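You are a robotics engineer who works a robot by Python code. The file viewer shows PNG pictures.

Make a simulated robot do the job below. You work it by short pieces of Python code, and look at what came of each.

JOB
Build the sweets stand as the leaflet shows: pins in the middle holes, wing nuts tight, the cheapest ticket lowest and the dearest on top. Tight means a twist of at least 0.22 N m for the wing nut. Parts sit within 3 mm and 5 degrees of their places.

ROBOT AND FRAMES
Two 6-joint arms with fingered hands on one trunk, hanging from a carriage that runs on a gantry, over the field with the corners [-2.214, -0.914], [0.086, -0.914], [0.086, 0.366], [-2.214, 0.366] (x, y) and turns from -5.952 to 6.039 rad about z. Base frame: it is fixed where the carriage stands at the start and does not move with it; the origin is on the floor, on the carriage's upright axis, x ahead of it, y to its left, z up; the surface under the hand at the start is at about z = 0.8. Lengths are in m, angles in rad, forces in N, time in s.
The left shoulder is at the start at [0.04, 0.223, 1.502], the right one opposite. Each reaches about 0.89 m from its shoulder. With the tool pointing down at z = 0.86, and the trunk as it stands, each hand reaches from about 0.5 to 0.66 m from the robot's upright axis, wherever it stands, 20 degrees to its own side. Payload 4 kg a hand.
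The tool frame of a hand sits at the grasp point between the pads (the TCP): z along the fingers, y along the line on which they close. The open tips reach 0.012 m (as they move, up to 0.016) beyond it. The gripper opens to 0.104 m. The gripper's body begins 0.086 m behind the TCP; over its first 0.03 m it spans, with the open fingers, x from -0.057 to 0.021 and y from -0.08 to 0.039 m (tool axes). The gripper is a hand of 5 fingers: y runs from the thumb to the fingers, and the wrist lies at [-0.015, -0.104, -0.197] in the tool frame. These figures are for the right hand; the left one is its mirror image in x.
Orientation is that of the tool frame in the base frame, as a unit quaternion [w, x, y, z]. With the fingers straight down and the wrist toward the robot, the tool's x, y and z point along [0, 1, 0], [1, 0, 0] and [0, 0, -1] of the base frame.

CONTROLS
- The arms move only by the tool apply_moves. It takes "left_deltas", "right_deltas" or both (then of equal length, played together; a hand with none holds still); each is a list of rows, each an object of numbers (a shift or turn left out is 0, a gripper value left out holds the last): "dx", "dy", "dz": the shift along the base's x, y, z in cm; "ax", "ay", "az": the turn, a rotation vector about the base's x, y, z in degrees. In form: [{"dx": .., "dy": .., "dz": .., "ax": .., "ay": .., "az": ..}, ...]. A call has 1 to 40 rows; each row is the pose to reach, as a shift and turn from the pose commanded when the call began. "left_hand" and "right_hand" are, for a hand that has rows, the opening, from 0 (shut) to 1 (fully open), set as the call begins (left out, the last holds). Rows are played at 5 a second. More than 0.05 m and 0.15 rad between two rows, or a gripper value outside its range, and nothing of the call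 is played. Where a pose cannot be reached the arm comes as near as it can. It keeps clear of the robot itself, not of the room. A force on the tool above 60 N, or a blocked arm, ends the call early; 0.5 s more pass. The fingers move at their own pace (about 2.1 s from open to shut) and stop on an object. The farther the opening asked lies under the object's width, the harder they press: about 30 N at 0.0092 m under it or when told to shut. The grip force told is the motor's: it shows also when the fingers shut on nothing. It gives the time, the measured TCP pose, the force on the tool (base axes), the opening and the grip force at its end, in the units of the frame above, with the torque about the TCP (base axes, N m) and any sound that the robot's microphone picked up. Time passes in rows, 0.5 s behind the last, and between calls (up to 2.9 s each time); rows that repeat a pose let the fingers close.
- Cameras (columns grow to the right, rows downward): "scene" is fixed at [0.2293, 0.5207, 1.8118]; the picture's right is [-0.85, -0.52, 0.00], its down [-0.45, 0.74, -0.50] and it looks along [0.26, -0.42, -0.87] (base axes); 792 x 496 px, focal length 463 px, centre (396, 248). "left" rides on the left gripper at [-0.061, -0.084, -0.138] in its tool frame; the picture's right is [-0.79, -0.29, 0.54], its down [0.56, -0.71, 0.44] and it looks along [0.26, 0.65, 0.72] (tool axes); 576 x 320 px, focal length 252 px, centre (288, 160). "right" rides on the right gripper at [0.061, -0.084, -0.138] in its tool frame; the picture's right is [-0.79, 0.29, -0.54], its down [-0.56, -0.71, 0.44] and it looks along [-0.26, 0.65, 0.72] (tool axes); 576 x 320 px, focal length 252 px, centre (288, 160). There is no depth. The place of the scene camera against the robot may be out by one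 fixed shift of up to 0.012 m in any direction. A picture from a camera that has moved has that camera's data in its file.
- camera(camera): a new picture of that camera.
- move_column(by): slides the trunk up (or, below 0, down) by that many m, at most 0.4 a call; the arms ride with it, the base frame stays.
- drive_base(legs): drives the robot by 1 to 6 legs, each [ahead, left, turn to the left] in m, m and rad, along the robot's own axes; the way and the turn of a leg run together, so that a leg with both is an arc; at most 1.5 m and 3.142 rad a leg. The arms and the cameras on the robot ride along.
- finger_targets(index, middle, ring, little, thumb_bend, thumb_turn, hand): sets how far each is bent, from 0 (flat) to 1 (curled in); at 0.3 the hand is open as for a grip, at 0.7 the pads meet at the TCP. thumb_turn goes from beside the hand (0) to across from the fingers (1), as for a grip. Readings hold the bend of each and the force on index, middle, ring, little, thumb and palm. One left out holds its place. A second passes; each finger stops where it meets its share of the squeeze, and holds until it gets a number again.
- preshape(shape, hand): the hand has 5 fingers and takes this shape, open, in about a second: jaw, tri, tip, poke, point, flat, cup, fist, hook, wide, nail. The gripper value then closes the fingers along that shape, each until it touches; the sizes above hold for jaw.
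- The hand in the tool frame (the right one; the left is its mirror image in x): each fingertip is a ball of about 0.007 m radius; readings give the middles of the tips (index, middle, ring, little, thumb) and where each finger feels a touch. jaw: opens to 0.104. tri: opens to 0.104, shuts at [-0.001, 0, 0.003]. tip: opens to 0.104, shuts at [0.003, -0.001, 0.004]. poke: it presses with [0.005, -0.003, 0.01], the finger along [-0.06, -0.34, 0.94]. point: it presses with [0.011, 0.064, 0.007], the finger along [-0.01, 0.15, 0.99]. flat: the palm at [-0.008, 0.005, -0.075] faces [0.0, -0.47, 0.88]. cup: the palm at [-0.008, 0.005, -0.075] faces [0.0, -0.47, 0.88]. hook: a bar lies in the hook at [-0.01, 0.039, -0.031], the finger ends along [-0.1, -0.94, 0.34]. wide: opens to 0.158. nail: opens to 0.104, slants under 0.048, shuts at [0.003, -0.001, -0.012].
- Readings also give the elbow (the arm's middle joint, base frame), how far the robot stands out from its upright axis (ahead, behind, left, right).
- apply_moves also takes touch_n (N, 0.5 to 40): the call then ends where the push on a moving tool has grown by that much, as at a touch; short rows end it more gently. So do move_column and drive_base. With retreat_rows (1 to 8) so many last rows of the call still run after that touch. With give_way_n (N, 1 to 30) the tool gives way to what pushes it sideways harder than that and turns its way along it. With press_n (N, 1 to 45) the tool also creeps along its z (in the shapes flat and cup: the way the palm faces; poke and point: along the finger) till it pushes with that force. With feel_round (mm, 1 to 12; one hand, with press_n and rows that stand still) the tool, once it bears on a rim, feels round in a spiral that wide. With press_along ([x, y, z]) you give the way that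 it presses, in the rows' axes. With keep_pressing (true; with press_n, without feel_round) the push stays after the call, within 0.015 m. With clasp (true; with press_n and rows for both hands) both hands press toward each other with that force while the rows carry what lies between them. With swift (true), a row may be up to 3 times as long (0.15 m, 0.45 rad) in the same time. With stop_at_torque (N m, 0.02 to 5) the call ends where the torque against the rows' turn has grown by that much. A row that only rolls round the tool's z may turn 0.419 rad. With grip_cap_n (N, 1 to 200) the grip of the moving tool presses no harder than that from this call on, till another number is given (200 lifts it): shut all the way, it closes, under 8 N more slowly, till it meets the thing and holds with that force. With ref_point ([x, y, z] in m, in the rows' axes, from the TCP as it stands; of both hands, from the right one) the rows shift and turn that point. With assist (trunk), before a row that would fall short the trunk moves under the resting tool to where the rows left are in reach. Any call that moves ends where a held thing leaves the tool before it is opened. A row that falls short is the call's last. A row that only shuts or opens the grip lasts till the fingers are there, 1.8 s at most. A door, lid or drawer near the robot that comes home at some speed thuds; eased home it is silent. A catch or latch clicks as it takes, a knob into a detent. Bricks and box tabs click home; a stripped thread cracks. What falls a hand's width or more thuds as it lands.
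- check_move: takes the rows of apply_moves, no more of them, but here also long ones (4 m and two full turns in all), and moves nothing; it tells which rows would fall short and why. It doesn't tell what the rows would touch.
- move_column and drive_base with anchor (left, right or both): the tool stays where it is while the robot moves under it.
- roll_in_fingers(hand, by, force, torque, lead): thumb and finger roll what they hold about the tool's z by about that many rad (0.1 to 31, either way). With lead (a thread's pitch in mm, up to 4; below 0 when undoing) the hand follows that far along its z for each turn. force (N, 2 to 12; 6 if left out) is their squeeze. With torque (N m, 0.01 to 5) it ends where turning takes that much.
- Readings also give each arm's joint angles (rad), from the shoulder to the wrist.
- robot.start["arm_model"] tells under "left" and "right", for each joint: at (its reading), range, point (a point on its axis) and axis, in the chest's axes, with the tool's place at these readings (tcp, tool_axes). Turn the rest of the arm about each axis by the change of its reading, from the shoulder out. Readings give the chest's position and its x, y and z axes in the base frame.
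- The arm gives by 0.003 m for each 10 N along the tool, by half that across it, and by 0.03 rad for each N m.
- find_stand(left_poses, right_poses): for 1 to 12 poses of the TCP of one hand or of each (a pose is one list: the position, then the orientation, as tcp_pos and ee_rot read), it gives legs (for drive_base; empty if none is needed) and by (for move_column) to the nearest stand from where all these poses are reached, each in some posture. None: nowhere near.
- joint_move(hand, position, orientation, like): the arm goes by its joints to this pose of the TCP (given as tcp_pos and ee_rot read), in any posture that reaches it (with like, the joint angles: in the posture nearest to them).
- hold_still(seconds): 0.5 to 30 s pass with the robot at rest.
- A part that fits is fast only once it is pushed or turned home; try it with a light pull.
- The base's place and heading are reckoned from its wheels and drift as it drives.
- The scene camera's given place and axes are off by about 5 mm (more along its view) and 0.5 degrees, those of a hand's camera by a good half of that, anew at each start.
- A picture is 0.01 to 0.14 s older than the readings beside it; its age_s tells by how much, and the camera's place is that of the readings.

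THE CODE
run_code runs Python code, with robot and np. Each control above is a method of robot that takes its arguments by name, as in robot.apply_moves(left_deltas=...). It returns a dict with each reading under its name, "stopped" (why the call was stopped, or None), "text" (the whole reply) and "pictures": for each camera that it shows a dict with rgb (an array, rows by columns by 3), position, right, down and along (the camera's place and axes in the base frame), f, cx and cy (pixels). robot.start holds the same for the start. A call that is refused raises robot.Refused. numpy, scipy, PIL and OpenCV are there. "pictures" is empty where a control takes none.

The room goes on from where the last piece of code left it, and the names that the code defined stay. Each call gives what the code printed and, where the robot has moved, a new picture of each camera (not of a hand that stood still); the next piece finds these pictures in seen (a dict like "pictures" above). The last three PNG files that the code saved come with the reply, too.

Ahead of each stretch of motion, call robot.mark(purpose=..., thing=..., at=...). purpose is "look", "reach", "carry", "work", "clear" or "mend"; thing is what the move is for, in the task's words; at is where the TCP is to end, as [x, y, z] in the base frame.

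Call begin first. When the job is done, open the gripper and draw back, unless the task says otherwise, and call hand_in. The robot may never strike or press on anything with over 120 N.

Request:
begin()

```text
The code runs in /workdir/runs/start0.
t: 0.0
left_tcp_pos: [0.5926, 0.4246, 1.0262]
left_ee_rot: [-0.001, 0.707, 0.707, 0.0]
left_force: [0.6, 0.8, -0.4]
left_wrist_torque: [-0.02, -0.01, 0.02]
left_width: 0.1038
left_grip_force: 0.1
left_shape: jaw
left_bend: [0.3, 0.3, 0.3, 0.3, 0.3, 0.98]
left_finger forces: [0.0, 0.0, 0.1, 0.0, 0.0, 0.1]
left_fingertips: [[-0.011, 0.0579, 0.003], [0.0091, 0.0595, 0.0039], [0.0314, 0.059, 0.0002], [0.0545, 0.0544, -0.0183], [0.0006, -0.0585, 0.0018]]
left_joint angles: [0.368, 0.353, 0.0, 1.328, 0.387, -1.066, -0.094]
left_elbow: [0.1843, 0.3387, 1.2167]
right_tcp_pos: [0.4311, -0.4389, 1.0997]
right_ee_rot: [0.0, 0.707, 0.707, 0.0]
right_force: [0.5, 0.2, -0.1]
right_wrist_torque: [0.01, 0.02, 0.0]
right_width: 0.1038
right_grip_force: 0.0
right_shape: jaw
right_bend: [0.3, 0.3, 0.3, 0.3, 0.3, 0.98]
right_finger forces: [0.0, 0.1, 0.0, 0.0, 0.1, 0.0]
right_fingertips: [[0.0107, 0.0587, 0.0026], [-0.0097, 0.0594, 0.0039], [-0.031, 0.0594, 0.0004], [-0.0553, 0.055, -0.018], [-0.0004, -0.0589, 0.0026]]
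right_joint angles: [-0.288, 0.904, 0.0, 2.07, 0.585, -1.012, 0.459]
right_elbow: [0.0097, -0.4931, 1.2886]
trunk travel left (down, up): [-0.675, 0.125]
robot x, y, heading: [0.0033, -0.0008, -0.006]
stands out: [0.668, 0.094, 0.487, 0.573]
chest position: [-0.0006, 0.0006, 1.5019]
chest axes: [[1.0, 0.0, 0.0], [0.0, 1.0, 0.0], [0.0, 0.0, 1.0]]
at 0 s; pictures: scene, right, left
```

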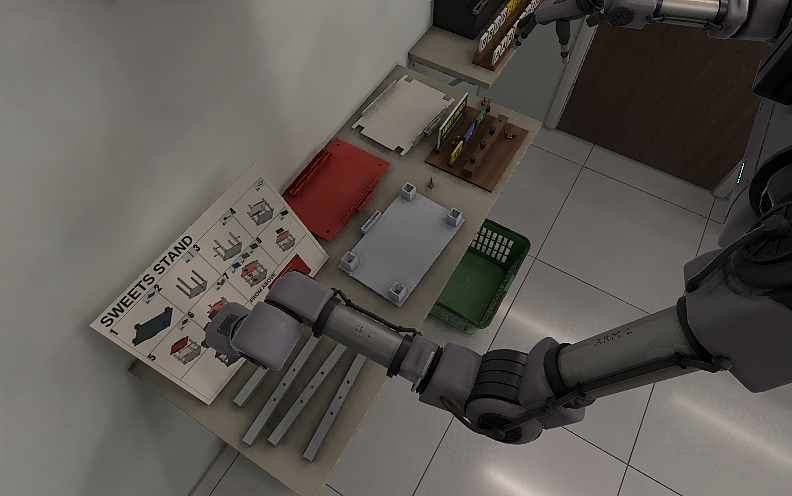

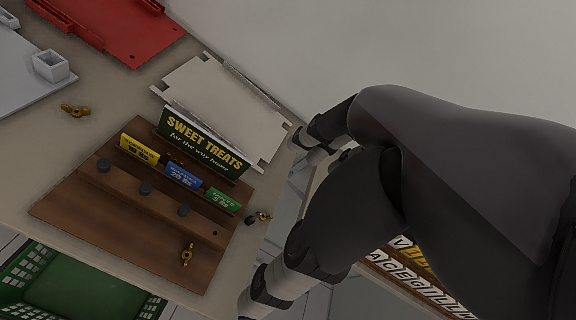

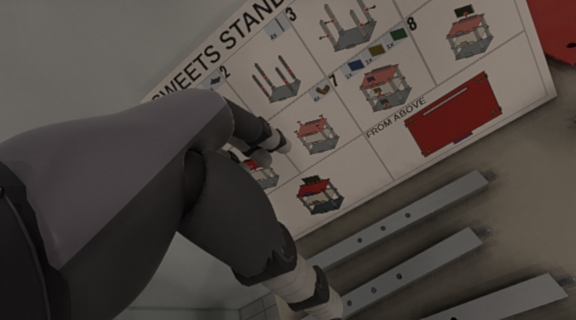

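```python
from PIL import Image
import os
print(os.getcwd())
S=robot.start
print(S.keys())
for k,v in S['pictures'].items():
    print(k,{a:(b if a!='rgb' else b.shape) for a,b in v.items()})
print(S['arm_model'])
def crop(p,box,s,name):
    im=Image.fromarray(p['rgb'] if isinstance(p,dict) else p).crop(box)
    im=im.resize((int(im.width*s),int(im.height*s)),Image.LANCZOS); im.save(name)
P0=S['pictures']
crop(P0['scene'],(80,150,340,420),4,'a.png')
crop(P0['scene'],(270,50,550,320),4,'b.png')
crop(P0['left'],(130,0,576,320),3,'c.png')
```

```text
/workdir/runs/start0
dict_keys(['stopped', 'text', 't', 'left_tcp_pos', 'left_ee_rot', 'left_force', 'left_wrist_torque', 'left_width', 'left_grip_force', 'left_shape', 'left_bend', 'left_finger forces', 'left_fingertips', 'left_joint angles', 'left_elbow', 'right_tcp_pos', 'right_ee_rot', 'right_force', 'right_wrist_torque', 'right_width', 'right_grip_force', 'right_shape', 'right_bend', 'right_finger forces', 'right_fingertips', 'right_joint angles', 'right_elbow', 'trunk travel left (down, up)', 'robot x, y, heading', 'stands out', 'chest position', 'chest axes', 'pictures', 'arm_model'])
scene {'position': array([0.2293, 0.5207, 1.8118]), 'right': array([-0.8529, -0.5221,  0.    ]), 'down': array([-0.4536,  0.741 , -0.4951]), 'along': array([ 0.2585, -0.4223, -0.8688]), 'f': 463.2, 'cx': 396.0, 'cy': 248.0, 'age_s': 0.086, 'rgb': (496, 792, 3)}
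right {'position': array([ 0.3465, -0.3773,  1.2362]), 'right': array([ 0.2895, -0.7886,  0.5425]), 'down': array([-0.7066, -0.5584, -0.4347]), 'along': array([ 0.6457, -0.2574, -0.7189]), 'f': 252.5, 'cx': 288.0, 'cy': 160.0, 'age_s': 0.088, 'rgb': (320, 576, 3)}
left {'position': array([0.508 , 0.3633, 1.1642]), 'right': array([-0.2896, -0.7891, -0.5417]), 'down': array([-0.7053,  0.5585, -0.4366]), 'along': array([ 0.647 ,  0.2556, -0.7184]), 'f': 252.5, 'cx': 288.0, 'cy': 160.0, 'age_s': 0.108, 'rgb': (320, 576, 3)}
{'left': {'at': [0.36879, 0.35203, 0.0, 1.3275, 0.38799, -1.06675, -0.09442], 'range': [[-1.15192, 2.96706], [-0.40143, 2.56563], [0.0, 0.0], [0.03491, 2.51327], [-2.86234, 2.86234], [-2.00713, 2.00713], [-3.00197, 3.00197]], 'point': [[0.04, 0.1524, 0.0], [0.04, 0.223, 0.0], [0.0749, 0.2586, -0.0904], [0.1847, 0.3416, -0.2904], [0.2854, 0.36, -0.305], [0.4879, 0.4397, -0.2794], [0.521, 0.4397, -0.3233]], 'axis': [[0.0, -1.0, 0.0], [0.9328, 0.0, 0.3605], [0.0, 0.0, 0.0], [0.1243, -0.9387, -0.3216], [-0.9868, -0.083, -0.139], [0.0758, -0.9955, 0.0566], [-0.6018, -0.0004, 0.7986]], 'slides': [False, False, False, False, False, False, False], 'tcp': [0.5923, 0.4248, -0.4766], 'tool_axes': [[-0.0005, 1.0, 0.0001], [1.0, 0.0005, 0.0], [0.0, 0.0001, -1.0]]}, 'right': {'at': [-0.28833, 0.90373, 0.0, 2.07014, 0.58381, -1.01264, 0.45902], 'range': [[-1.15192, 2.96706], [-0.40143, 2.56563], [0.0, 0.0], [0.03491, 2.51327], [-2.86234, 2.86234], [-2.00713, 2.00713], [-3.00197, 3.00197]], 'point': [[0.04, -0.1523, 0.0], [0.04, -0.223, 0.0], [0.0218, -0.3041, -0.0612], [0.0085, -0.4933, -0.2127], [0.1092, -0.477, -0.2292], [0.3258, -0.4541, -0.2054], [0.3589, -0.4541, -0.2493]], 'axis': [[0.0, -1.0, 0.0], [-0.9587, 0.0, 0.2844], [0.0, 0.0, 0.0], [0.2234, -0.6187, 0.7532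], [0.9259, 0.3761, 0.0343], [0.3543, -0.8964, 0.2662], [0.6014, 0.0004, -0.7989]], 'slides': [False, False, False, False, False, False, False], 'tcp': [0.4302, -0.439, -0.4026], 'tool_axes': [[-0.0003, 1.0, 0.0003], [1.0, 0.0003, -0.0005], [-0.0005, 0.0003, -1.0]]}}
at 0 s; pictures: a.png, b.png, c.png
```

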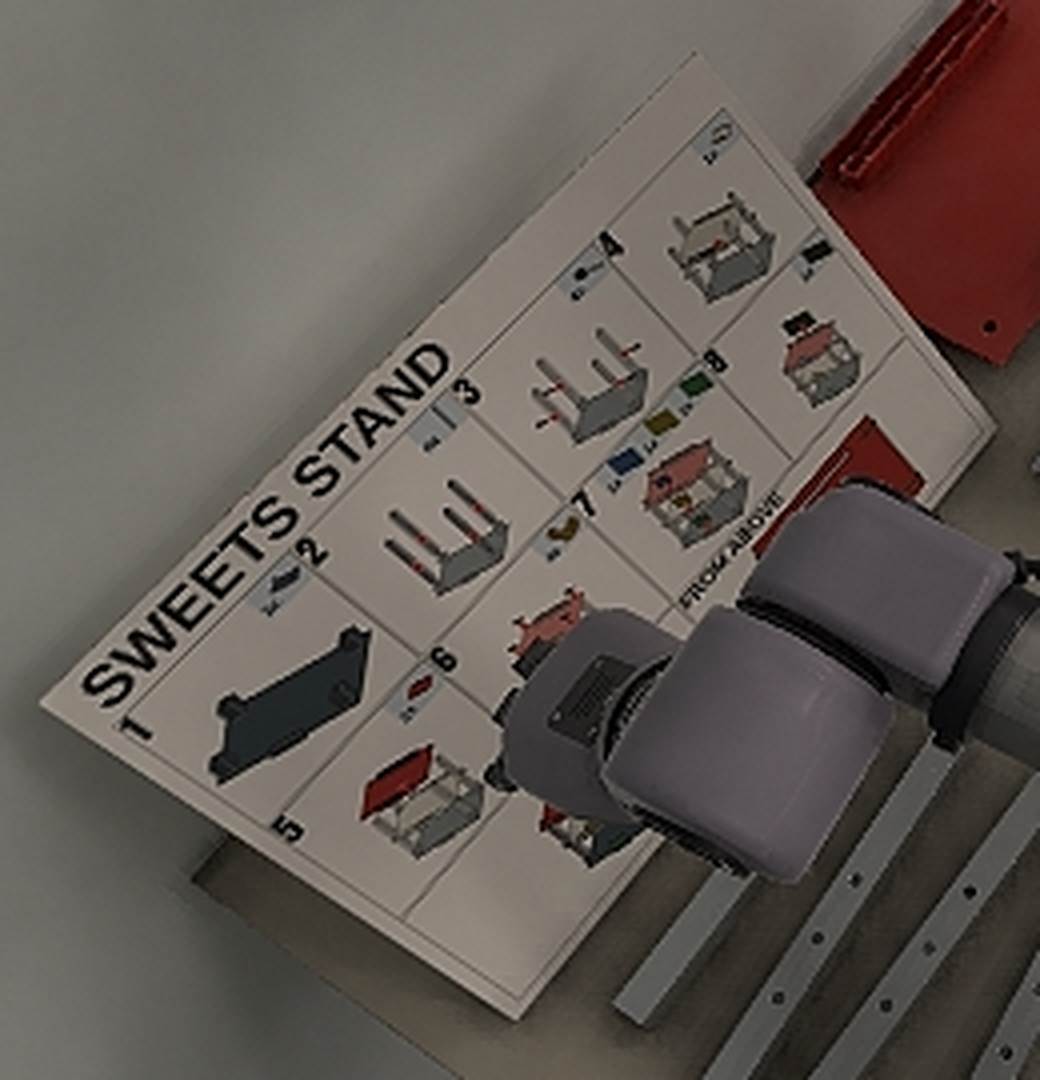

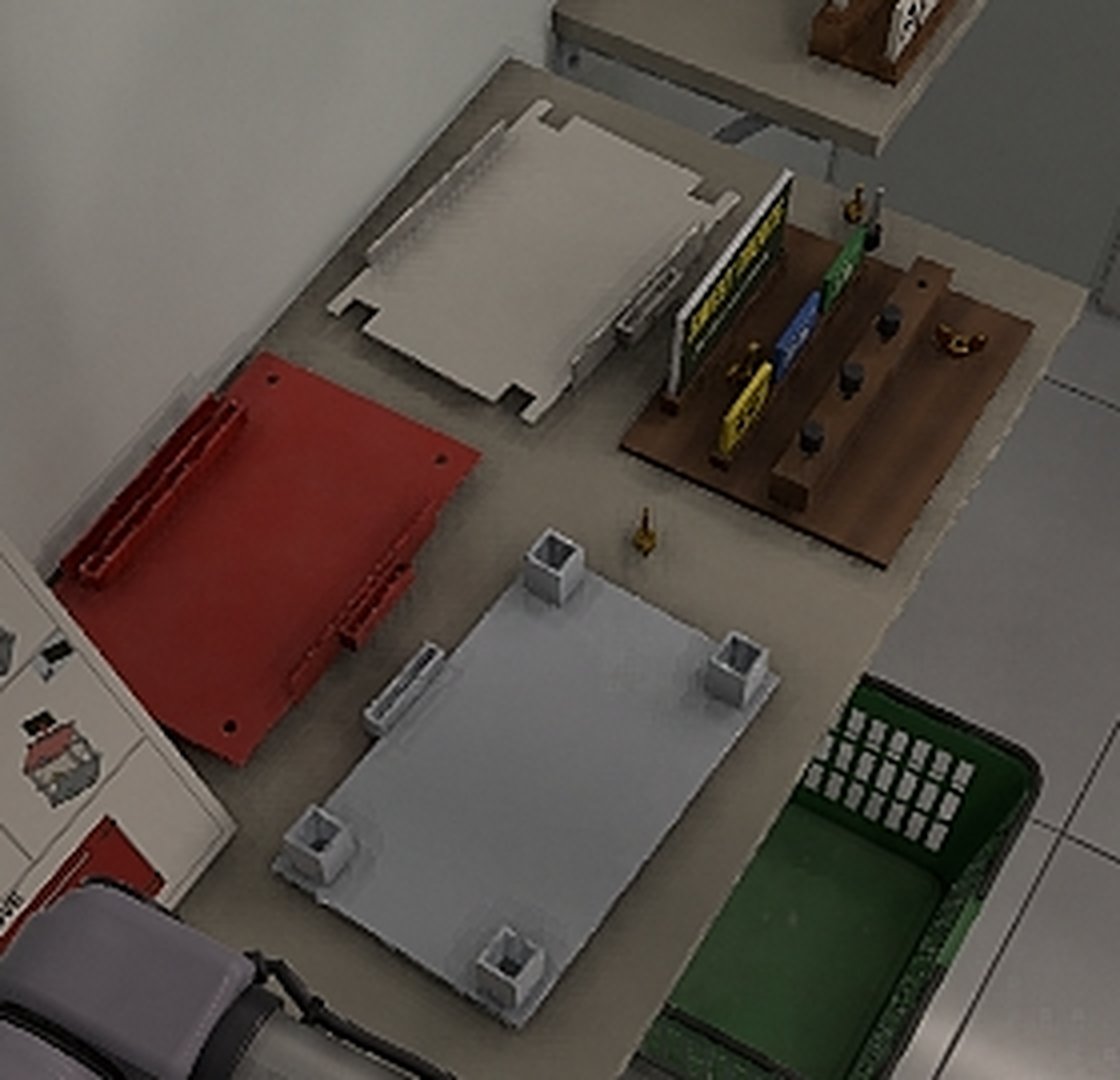

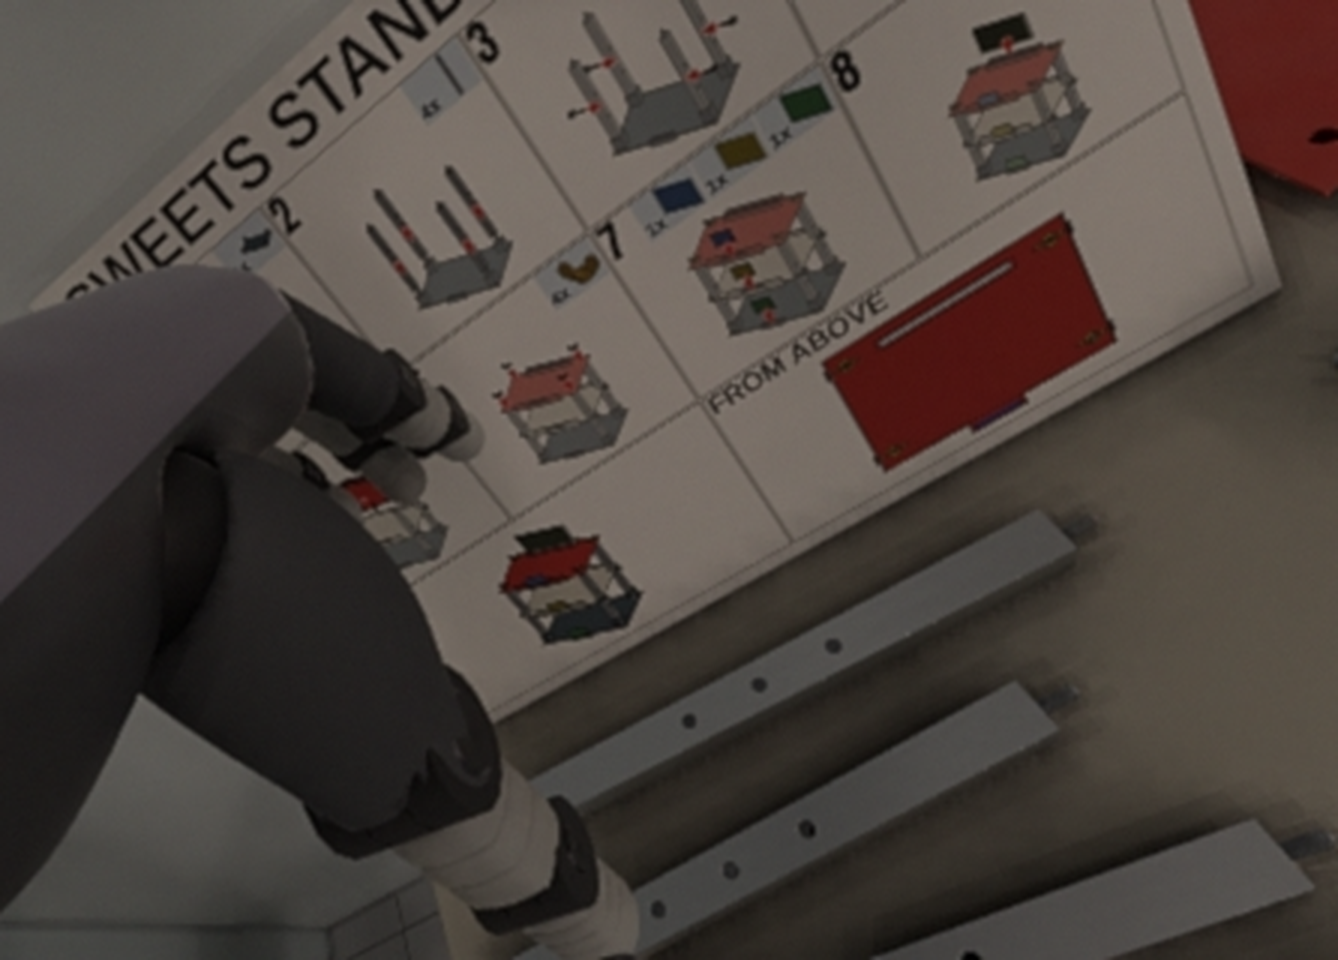

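```python
def crop(p,box,s,name,gain=1.0,gamma=1.0):
    a=(p['rgb'] if isinstance(p,dict) else p).astype(float)/255
    a=np.clip(a*gain,0,1)**gamma
    im=Image.fromarray((a*255).astype(np.uint8)).crop(box)
    im=im.resize((int(im.width*s),int(im.height*s)),Image.BICUBIC); im.save(name)
crop(P0['right'],(0,0,320,320),4,'a.png',1.7)
crop(P0['scene'],(200,290,420,496),5,'b.png',1.7)
crop(P0['left'],(320,0,520,130),7,'c.png',1.7)
```

```text
at 0 s; pictures: a.png, b.png, c.png
```

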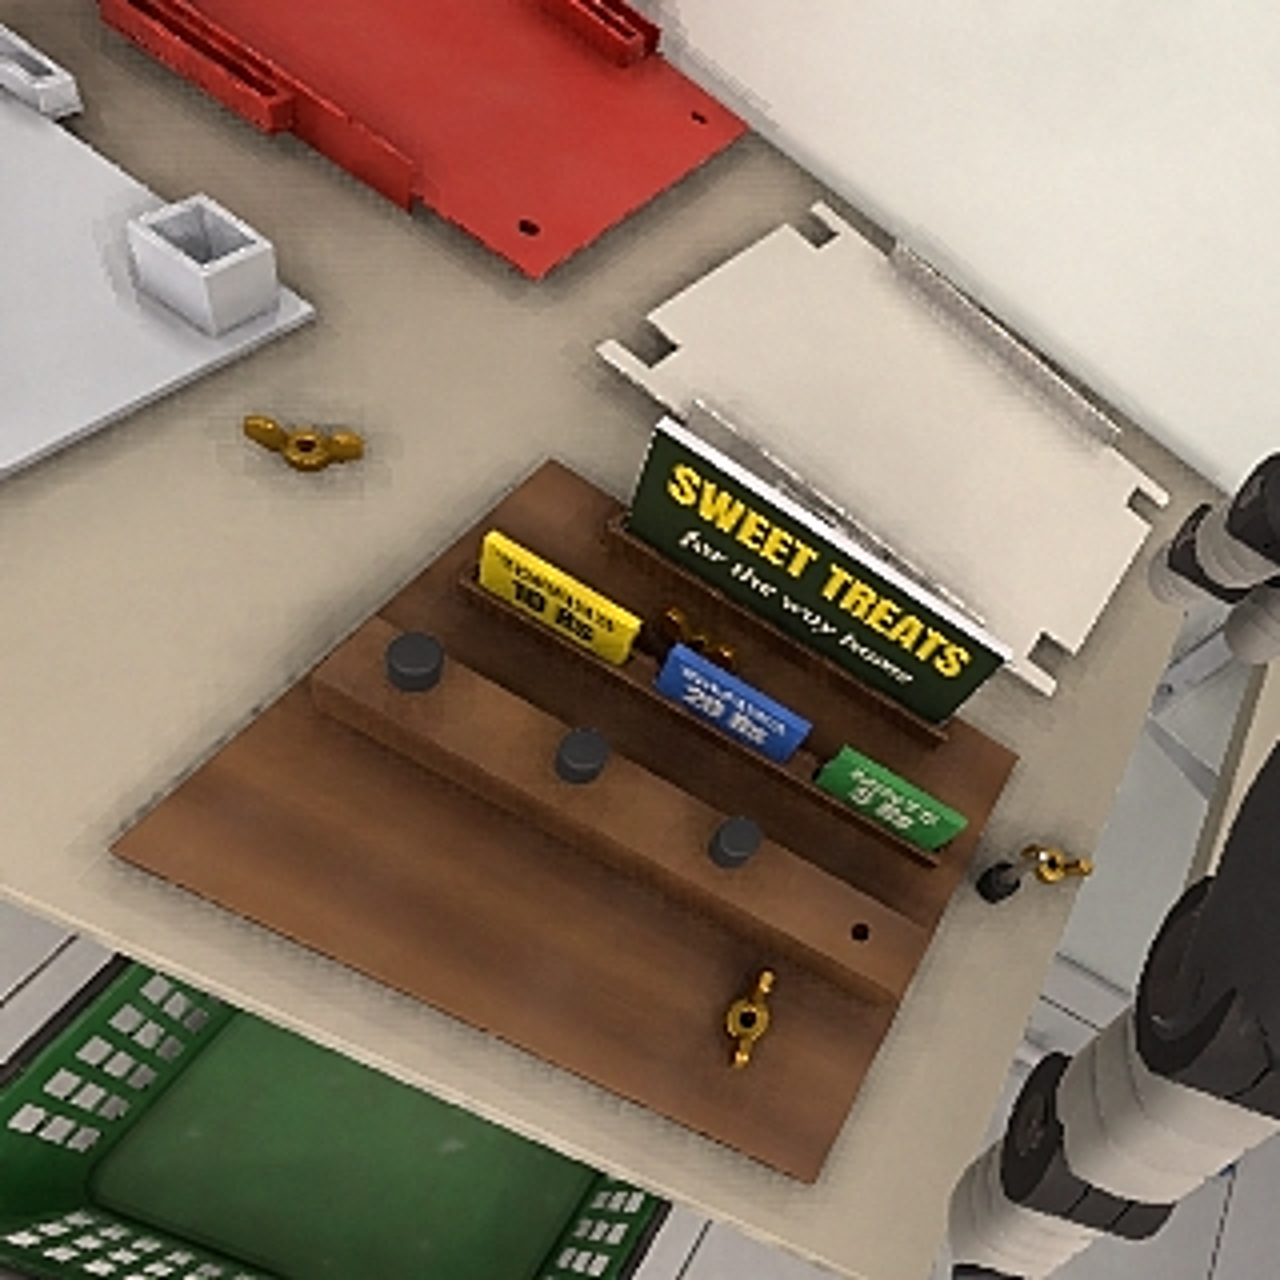

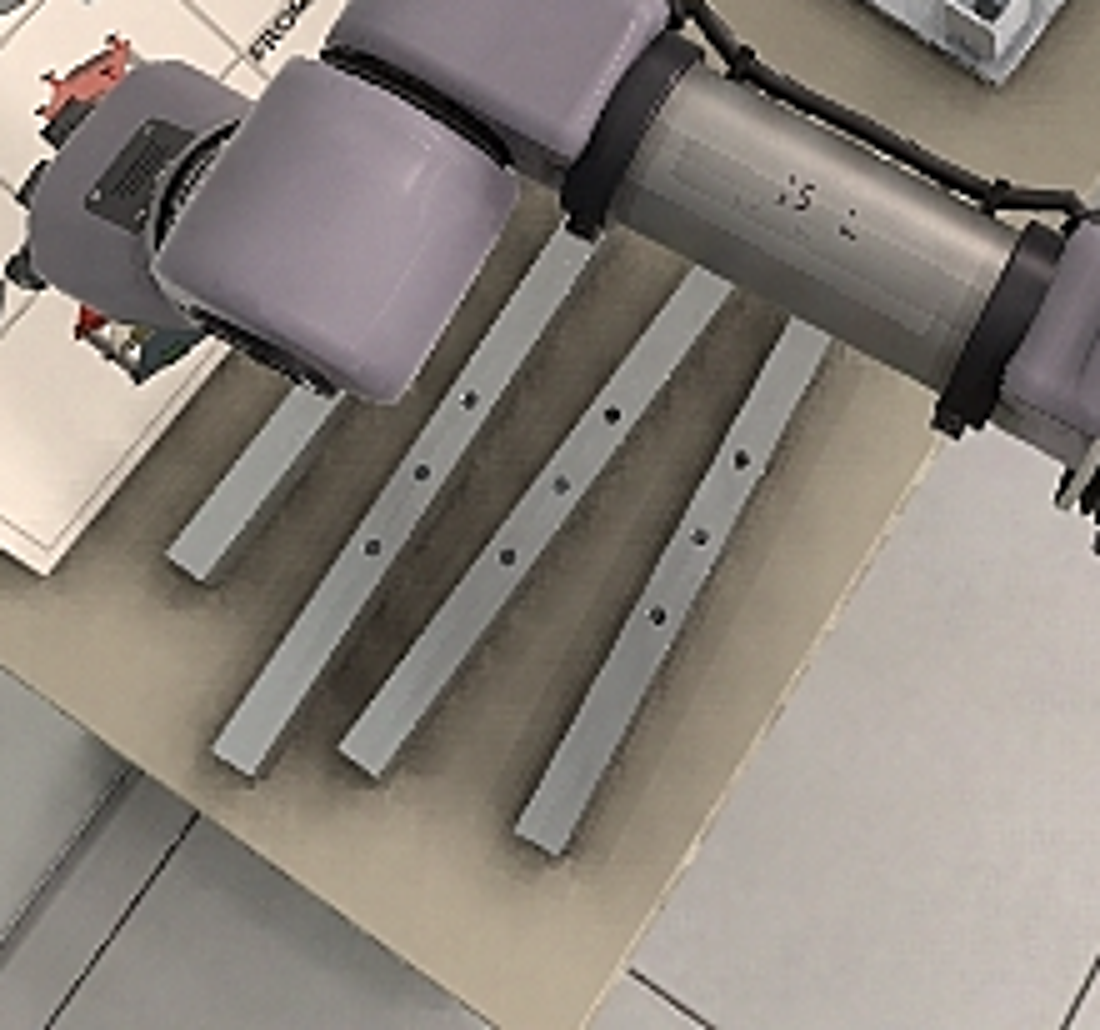

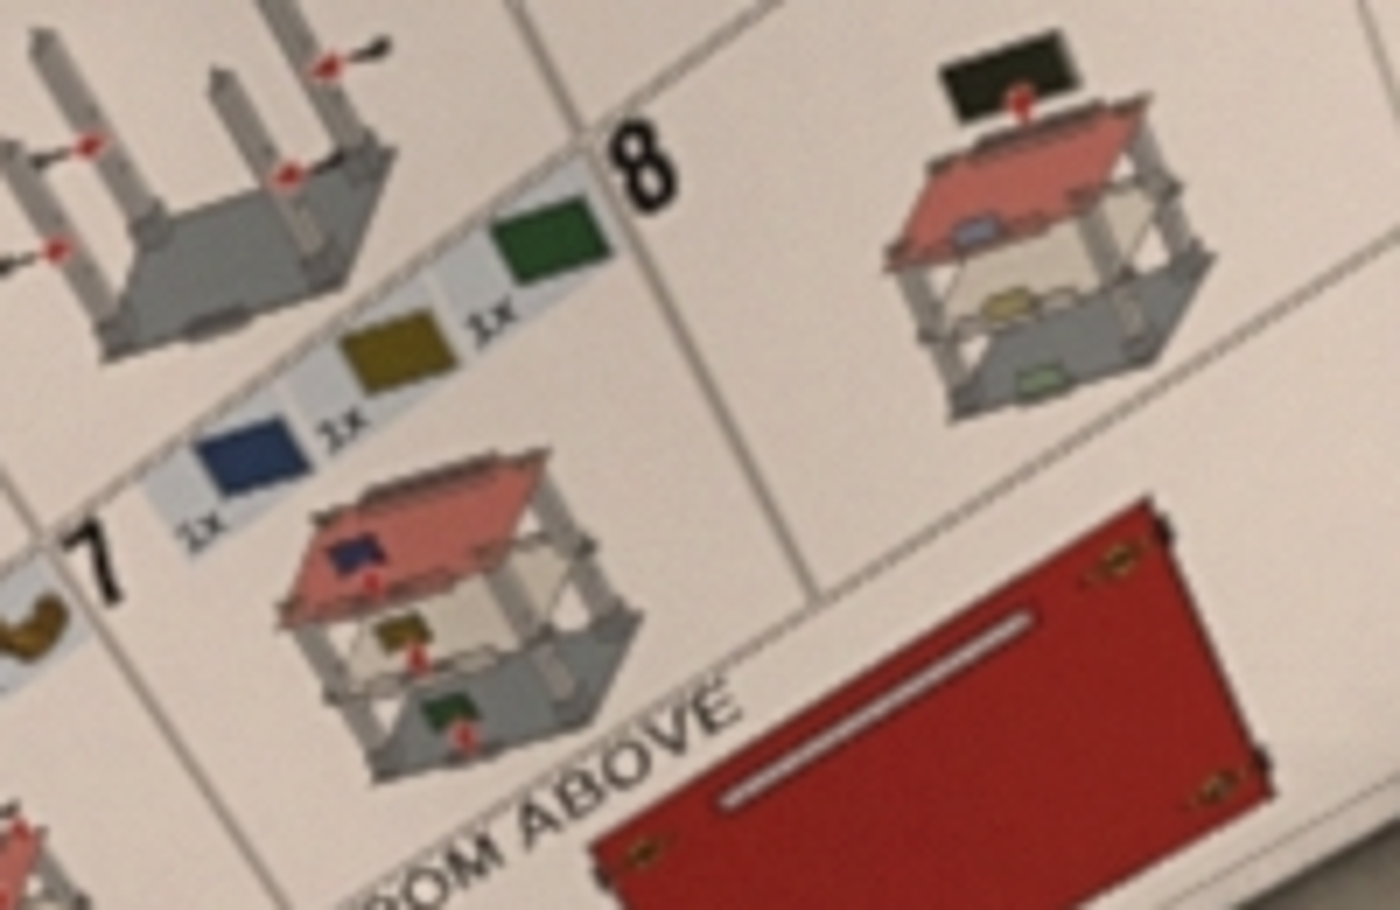

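```python
import cv2
from scipy.spatial.transform import Rotation as Rot
np.set_printoptions(precision=4,suppress=True,linewidth=160)
def ray(p,u,v):
    d=np.array(p['along'])+(u-p['cx'])/p['f']*np.array(p['right'])+(v-p['cy'])/p['f']*np.array(p['down'])
    return np.array(p['position'],float),d/np.linalg.norm(d)
def onz(p,u,v,z):
    o,d=ray(p,u,v); return o+d*(z-o[2])/d[2]
def proj(p,X):
    X=np.asarray(X,float)-np.array(p['position'])
    z=X@np.array(p['along'])
    return np.stack([p['cx']+p['f']*(X@np.array(p['right']))/z,p['cy']+p['f']*(X@np.array(p['down']))/z],-1)
def tri(obs):
    A=np.zeros((3,3));b=np.zeros(3)
    for p,u,v in obs:
        o,d=ray(p,u,v);M=np.eye(3)-np.outer(d,d);A+=M;b+=M@o
    X=np.linalg.solve(A,b)
    return X,[np.round(proj(p,X)-[u,v],2) for p,u,v in obs]
def ortho(p,xr,yr,z,res=0.001,name='o.png',gain=1.7,grid=0.05):
    xs=np.arange(xr[1],xr[0],-res);ys=np.arange(yr[1],yr[0],-res)
    Y,X=np.meshgrid(ys,xs)
    uv=proj(p,np.stack([X,Y,np.full_like(X,z)],-1)).astype(np.float32)-0.5
    im=cv2.remap(p['rgb'],uv[...,0],uv[...,1],cv2.INTER_CUBIC)
    im=np.clip(im*float(gain),0,255).astype(np.uint8).copy()
    if grid:
        for x in np.arange(np.ceil(xr[0]/grid)*grid,xr[1],grid):
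            r=int(round((xr[1]-x)/res)); ov=im.copy();cv2.line(ov,(0,r),(im.shape[1],r),(0,255,255),1);im=cv2.addWeighted(ov,.3,im,.7,0);cv2.putText(im,'%.3f'%x,(2,r-2),0,0.4,(255,0,255),1)
        for y in np.arange(np.ceil(yr[0]/grid)*grid,yr[1],grid):
            c=int(round((yr[1]-y)/res)); ov=im.copy();cv2.line(ov,(c,0),(c,im.shape[0]),(0,255,255),1);im=cv2.addWeighted(ov,.3,im,.7,0);cv2.putText(im,'%.3f'%y,(c+2,12),0,0.4,(255,0,255),1)
    if name: Image.fromarray(im).save(name)
    return im
ortho(P0['scene'],(0.25,0.9),(-0.65,0.75),0.8,0.0009,'a.png');
ortho(P0['right'],(0.25,0.9),(-0.65,0.1),0.8,0.0006,'b.png');
ortho(P0['left'],(0.35,0.9),(0.0,0.7),0.8,0.0006,'c.png');
```

```text
at 0 s; pictures: a.png, b.png, c.png
```

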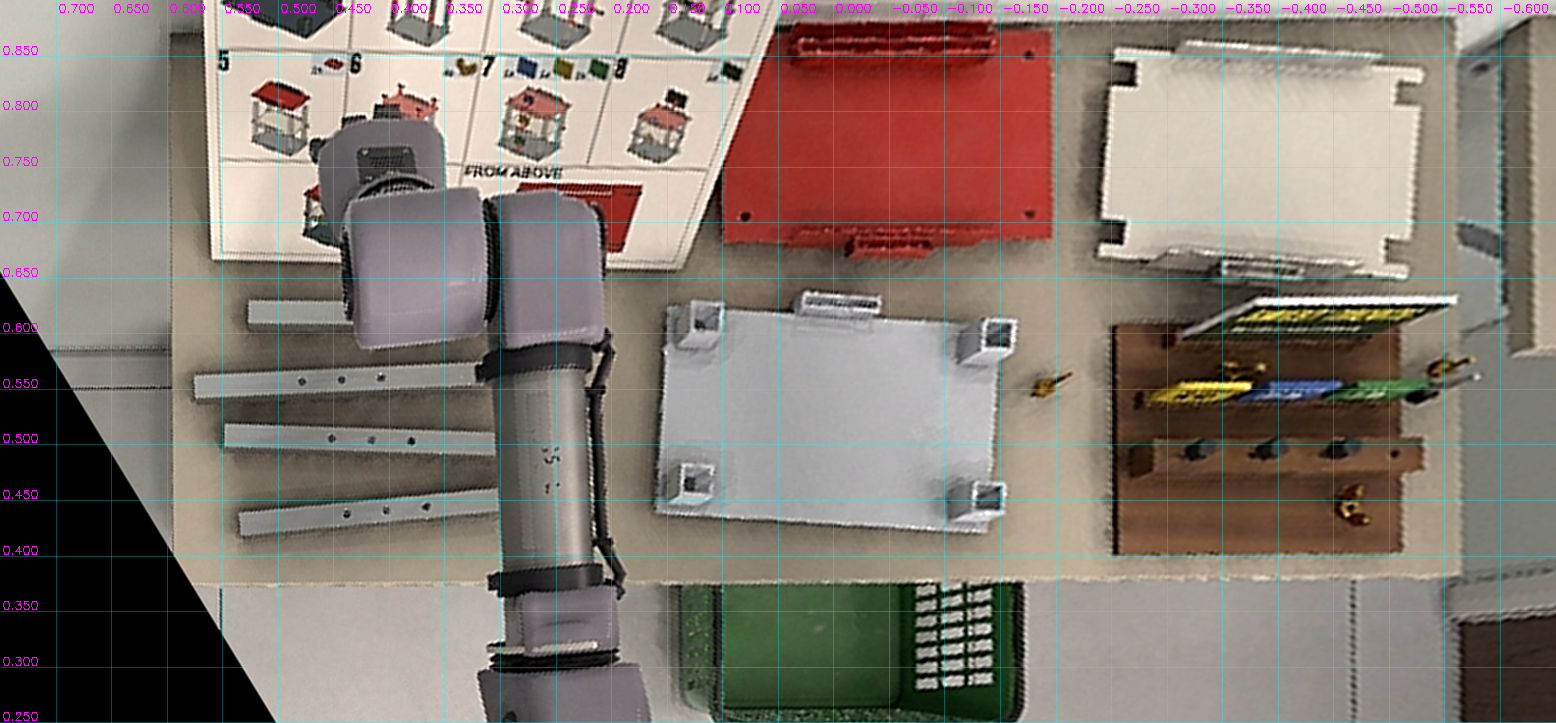

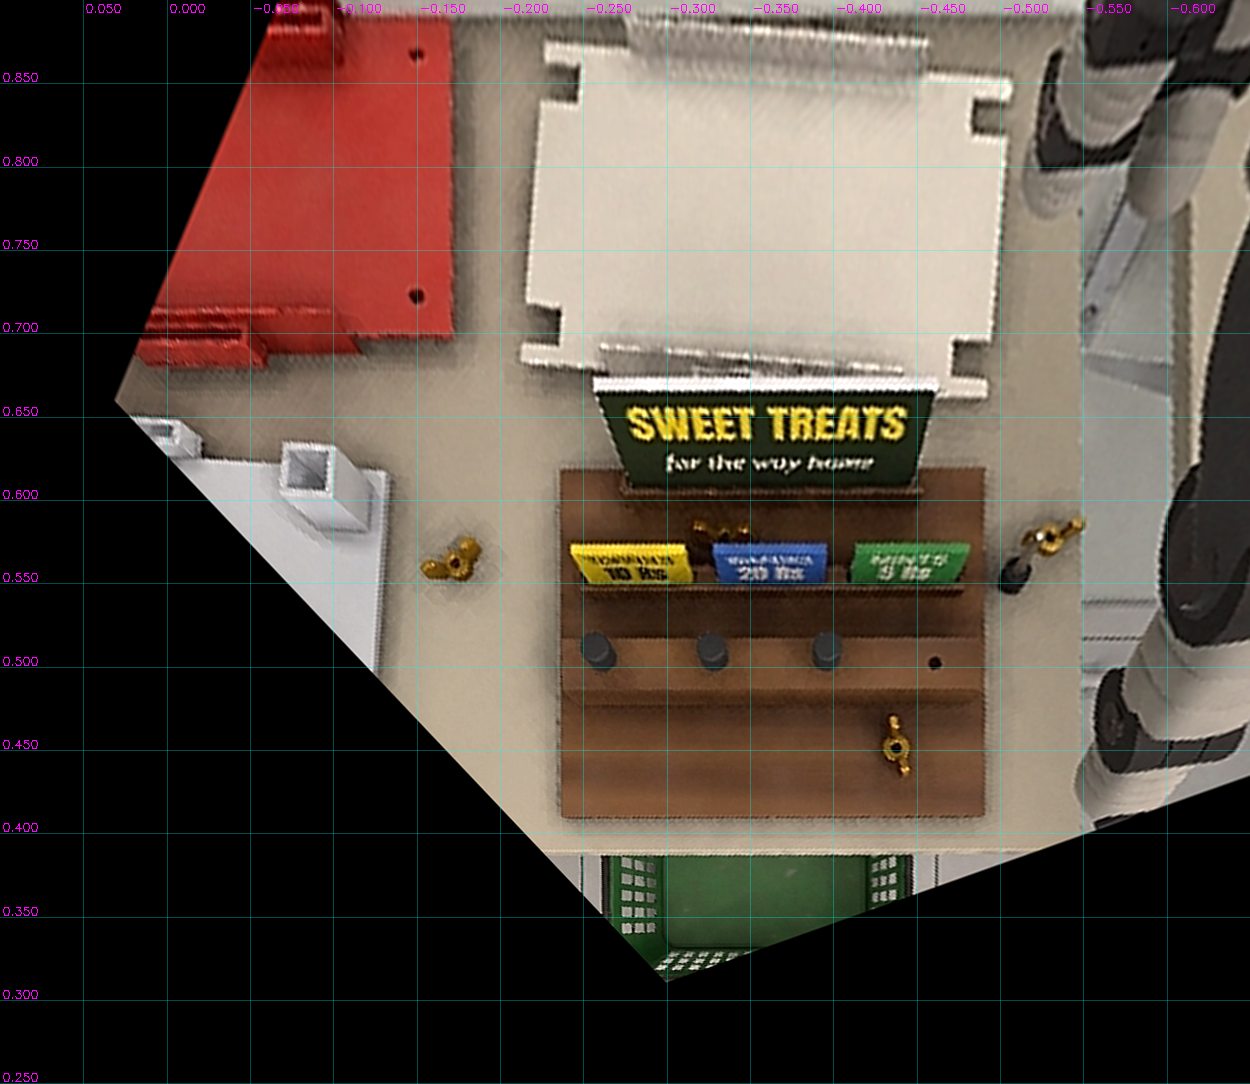

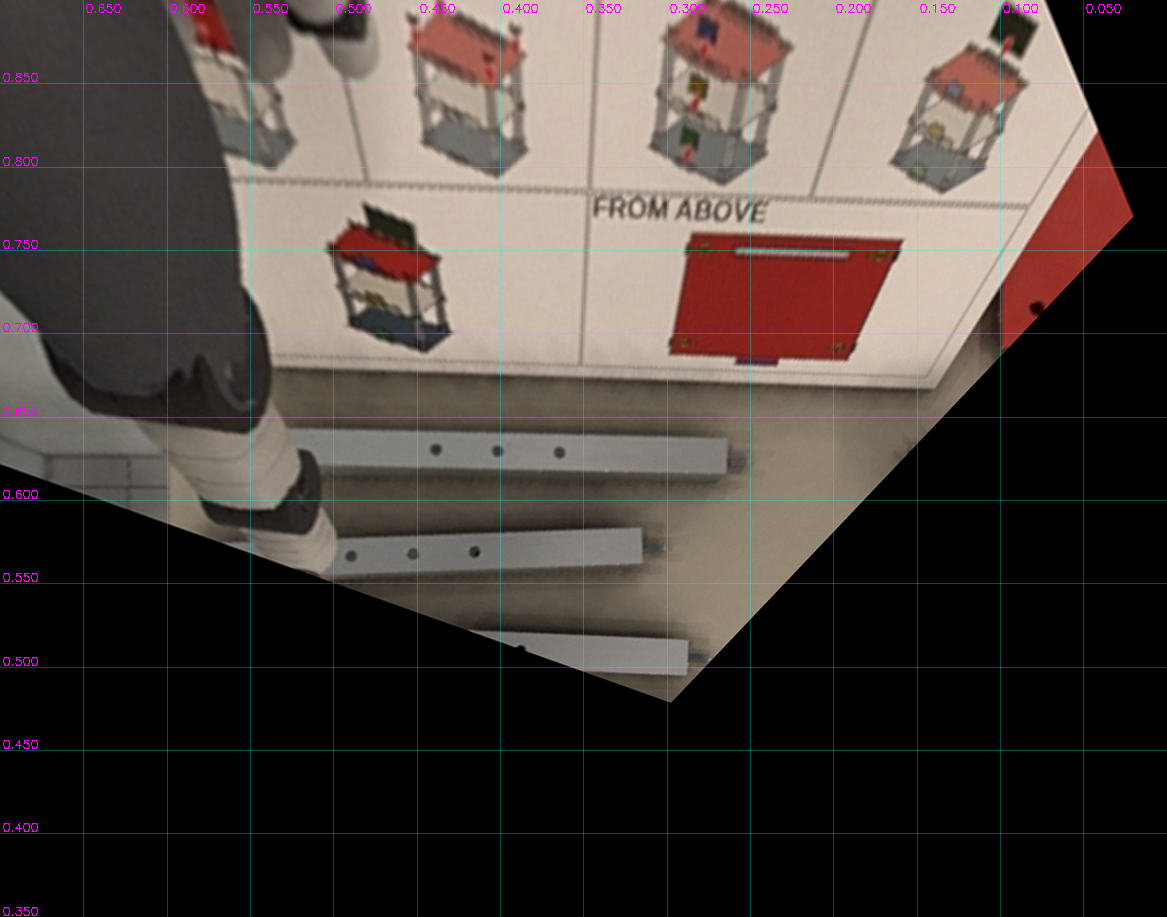

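```python
import time
def zoom(p,box,s,name,gain=1.7,step=10,pts=None,lines=None,gamma=1.0):
    a=(p['rgb']).astype(float)/255
    a=np.clip(a*gain,0,1)**gamma
    x0,y0,x1,y1=[int(round(b)) for b in box]
    im=Image.fromarray((a*255).astype(np.uint8)).crop((x0,y0,x1,y1))
    im=np.array(im.resize((int(im.width*s),int(im.height*s)),Image.BICUBIC))
    if step:
        for x in range(int(np.ceil(x0/step))*step,x1,step):
            c=int((x-x0)*s); cv2.line(im,(c,0),(c,8),(0,255,255),1); cv2.putText(im,str(x),(c+2,18),0,0.4,(0,255,255),1)
            for y in range(int(np.ceil(y0/step))*step,y1,step):
                cv2.circle(im,(c,int((y-y0)*s)),1,(0,255,255),-1)
        for y in range(int(np.ceil(y0/step))*step,y1,step):
            r=int((y-y0)*s); cv2.line(im,(0,r),(8,r),(0,255,255),1); cv2.putText(im,str(y),(10,r+4),0,0.4,(0,255,255),1)
    def T(X):
        uv=proj(p,X); return (int(round((uv[0]-x0)*s*16-8)),int(round((uv[1]-y0)*s*16-8)))
    if pts is not None:
        for X in pts: cv2.circle(im,T(X),3*16,(255,0,255),1,cv2.LINE_AA,4)
    if lines is not None:
        for A,B in lines:
            if (np.array(A)-p['position'])@p['along']>0.01 and (np.array(B)-p['position'])@p['along']>0.01:
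                cv2.line(im,T(A),T(B),(0,255,0),1,cv2.LINE_AA,4)
    if name: Image.fromarray(im).save(name)
    return im
zoom(P0['scene'],(330,170,470,310),8,'a.png');
zoom(P0['scene'],(275,125,405,250),9,'b.png');
zoom(P0['right'],(0,0,200,130),7,'c.png');
```

```text
at 0 s; pictures: a.png, b.png, c.png
```

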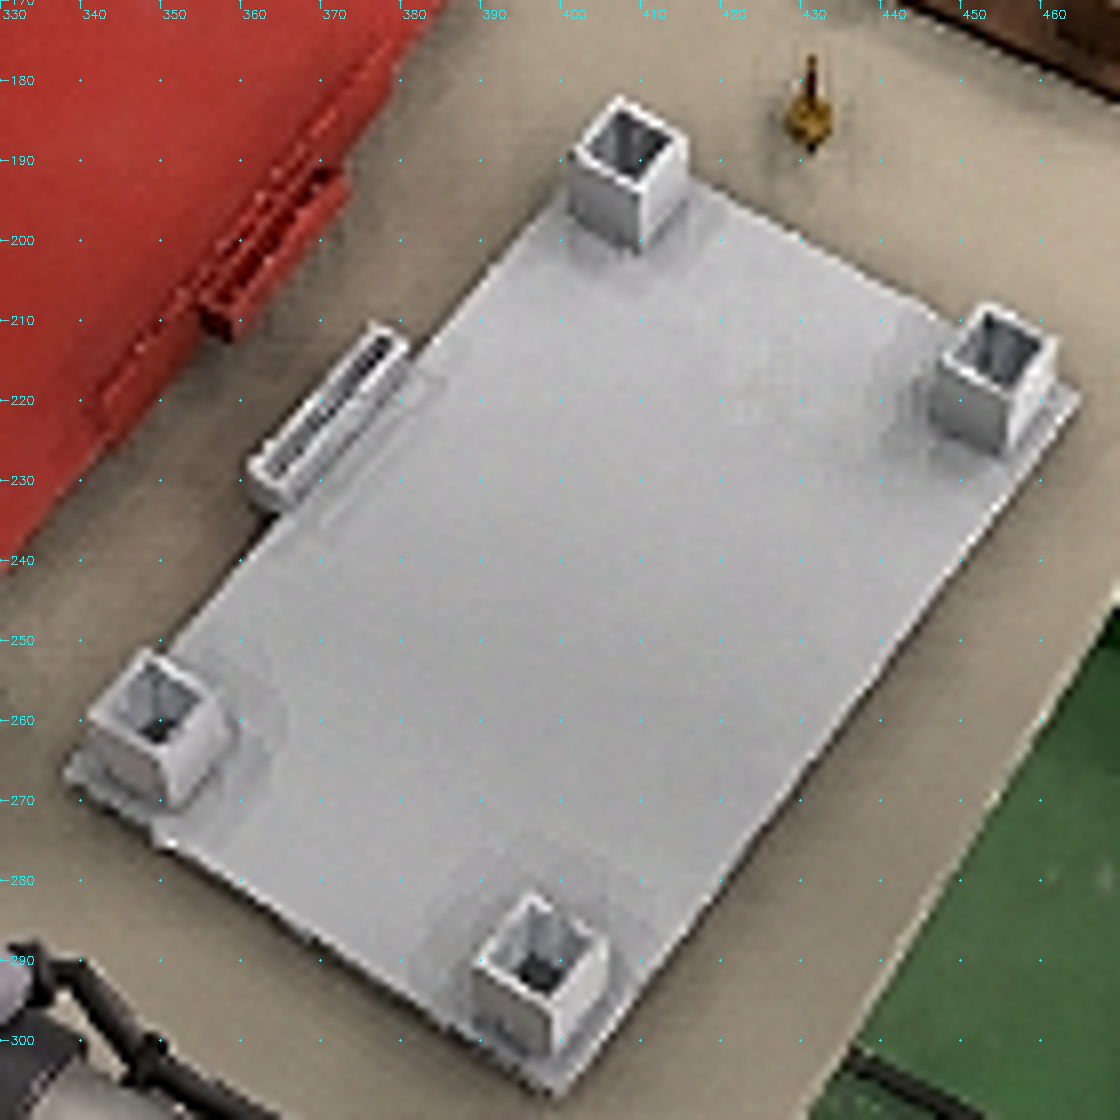

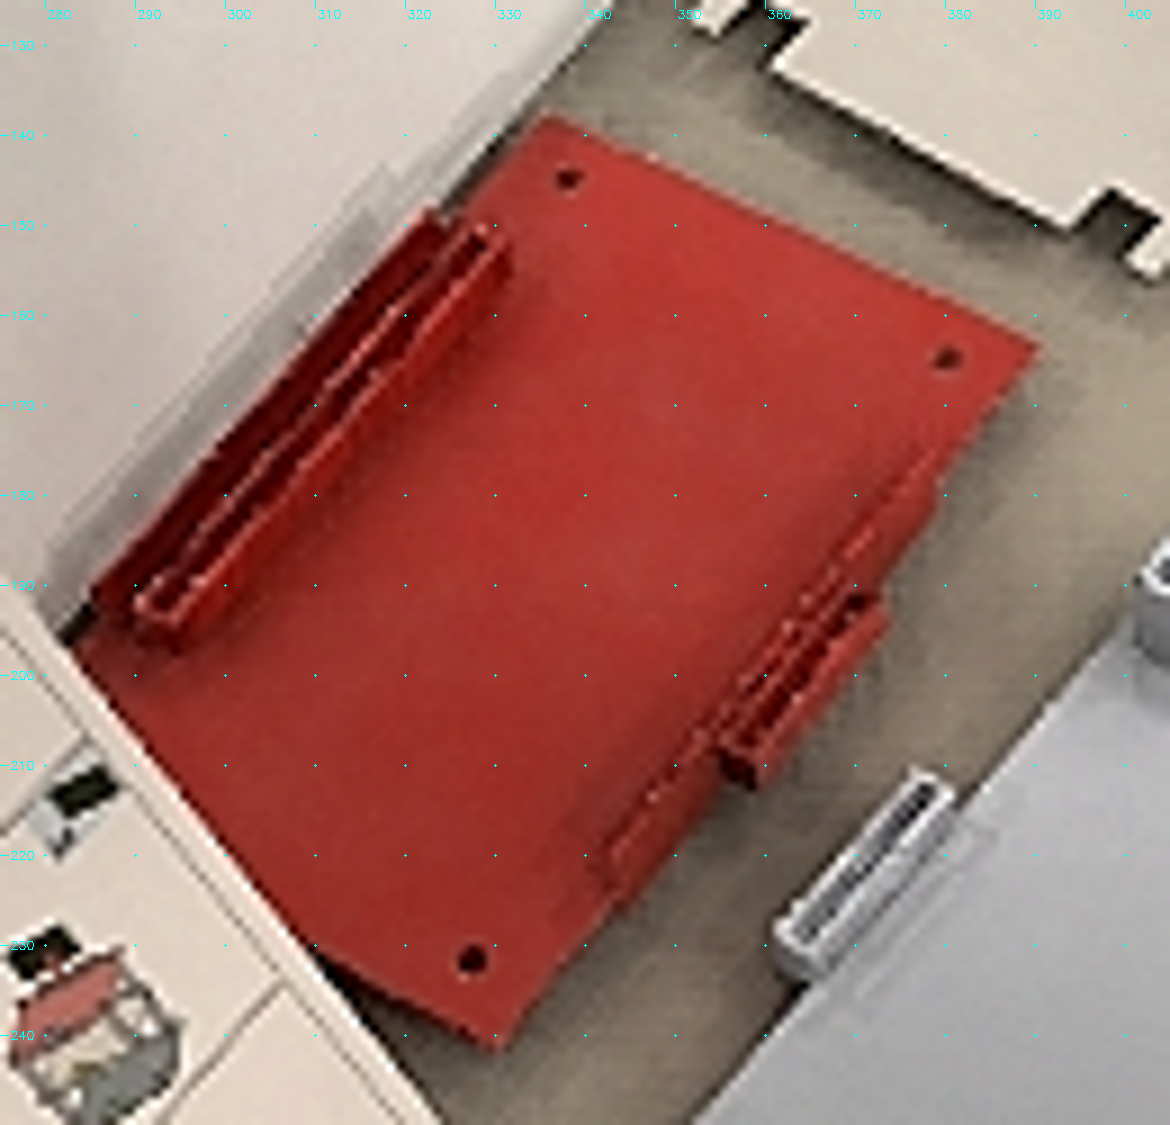

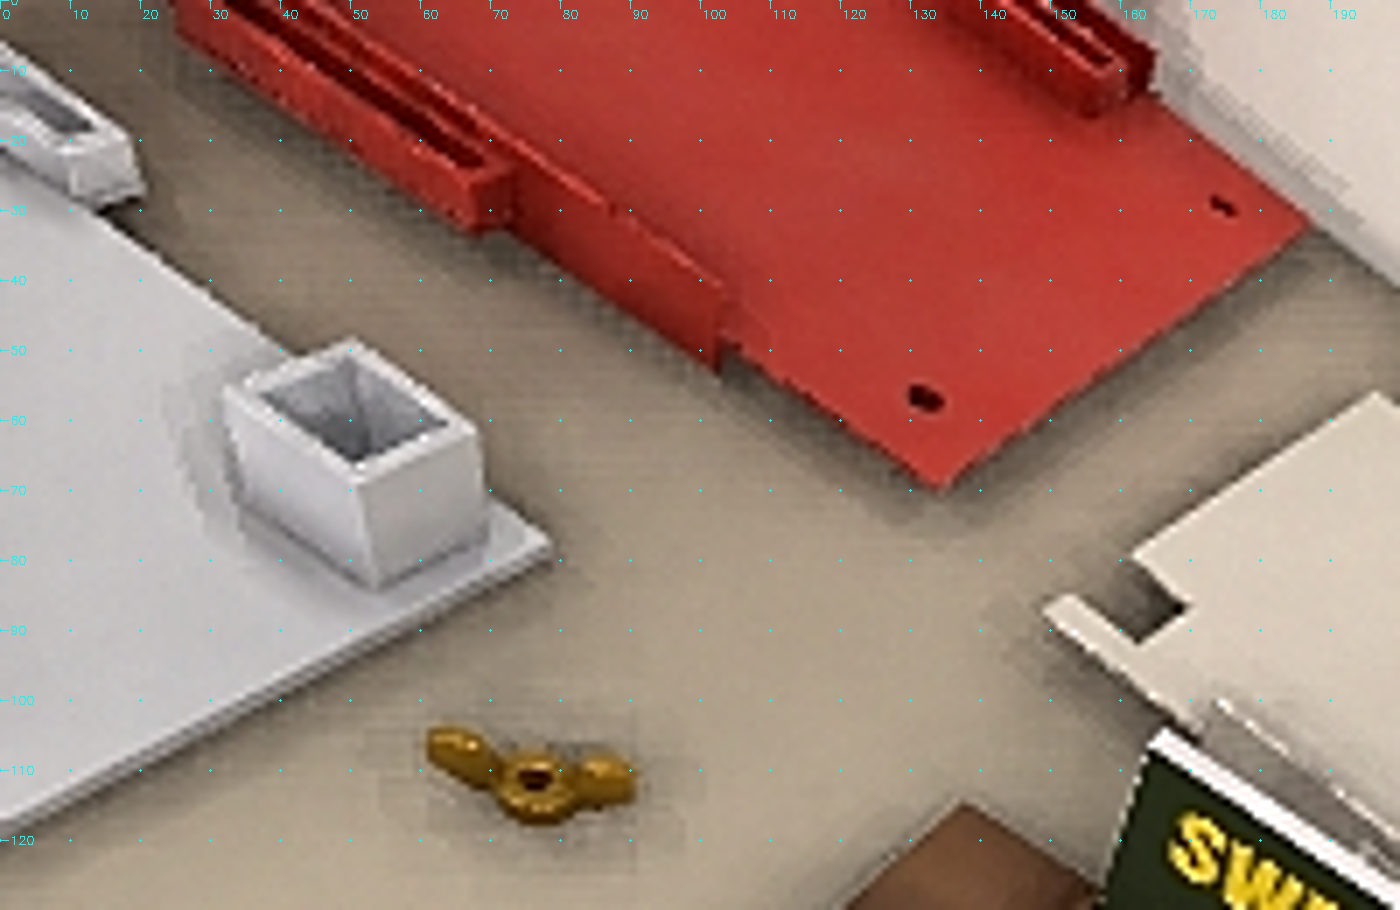

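```python
zoom(P0['scene'],(345,55,545,200),7,'a.png');
zoom(P0['right'],(140,40,305,190),8,'b.png');
zoom(P0['right'],(150,170,290,300),9,'c.png');
```

```text
at 0 s; pictures: a.png, b.png, c.png
```

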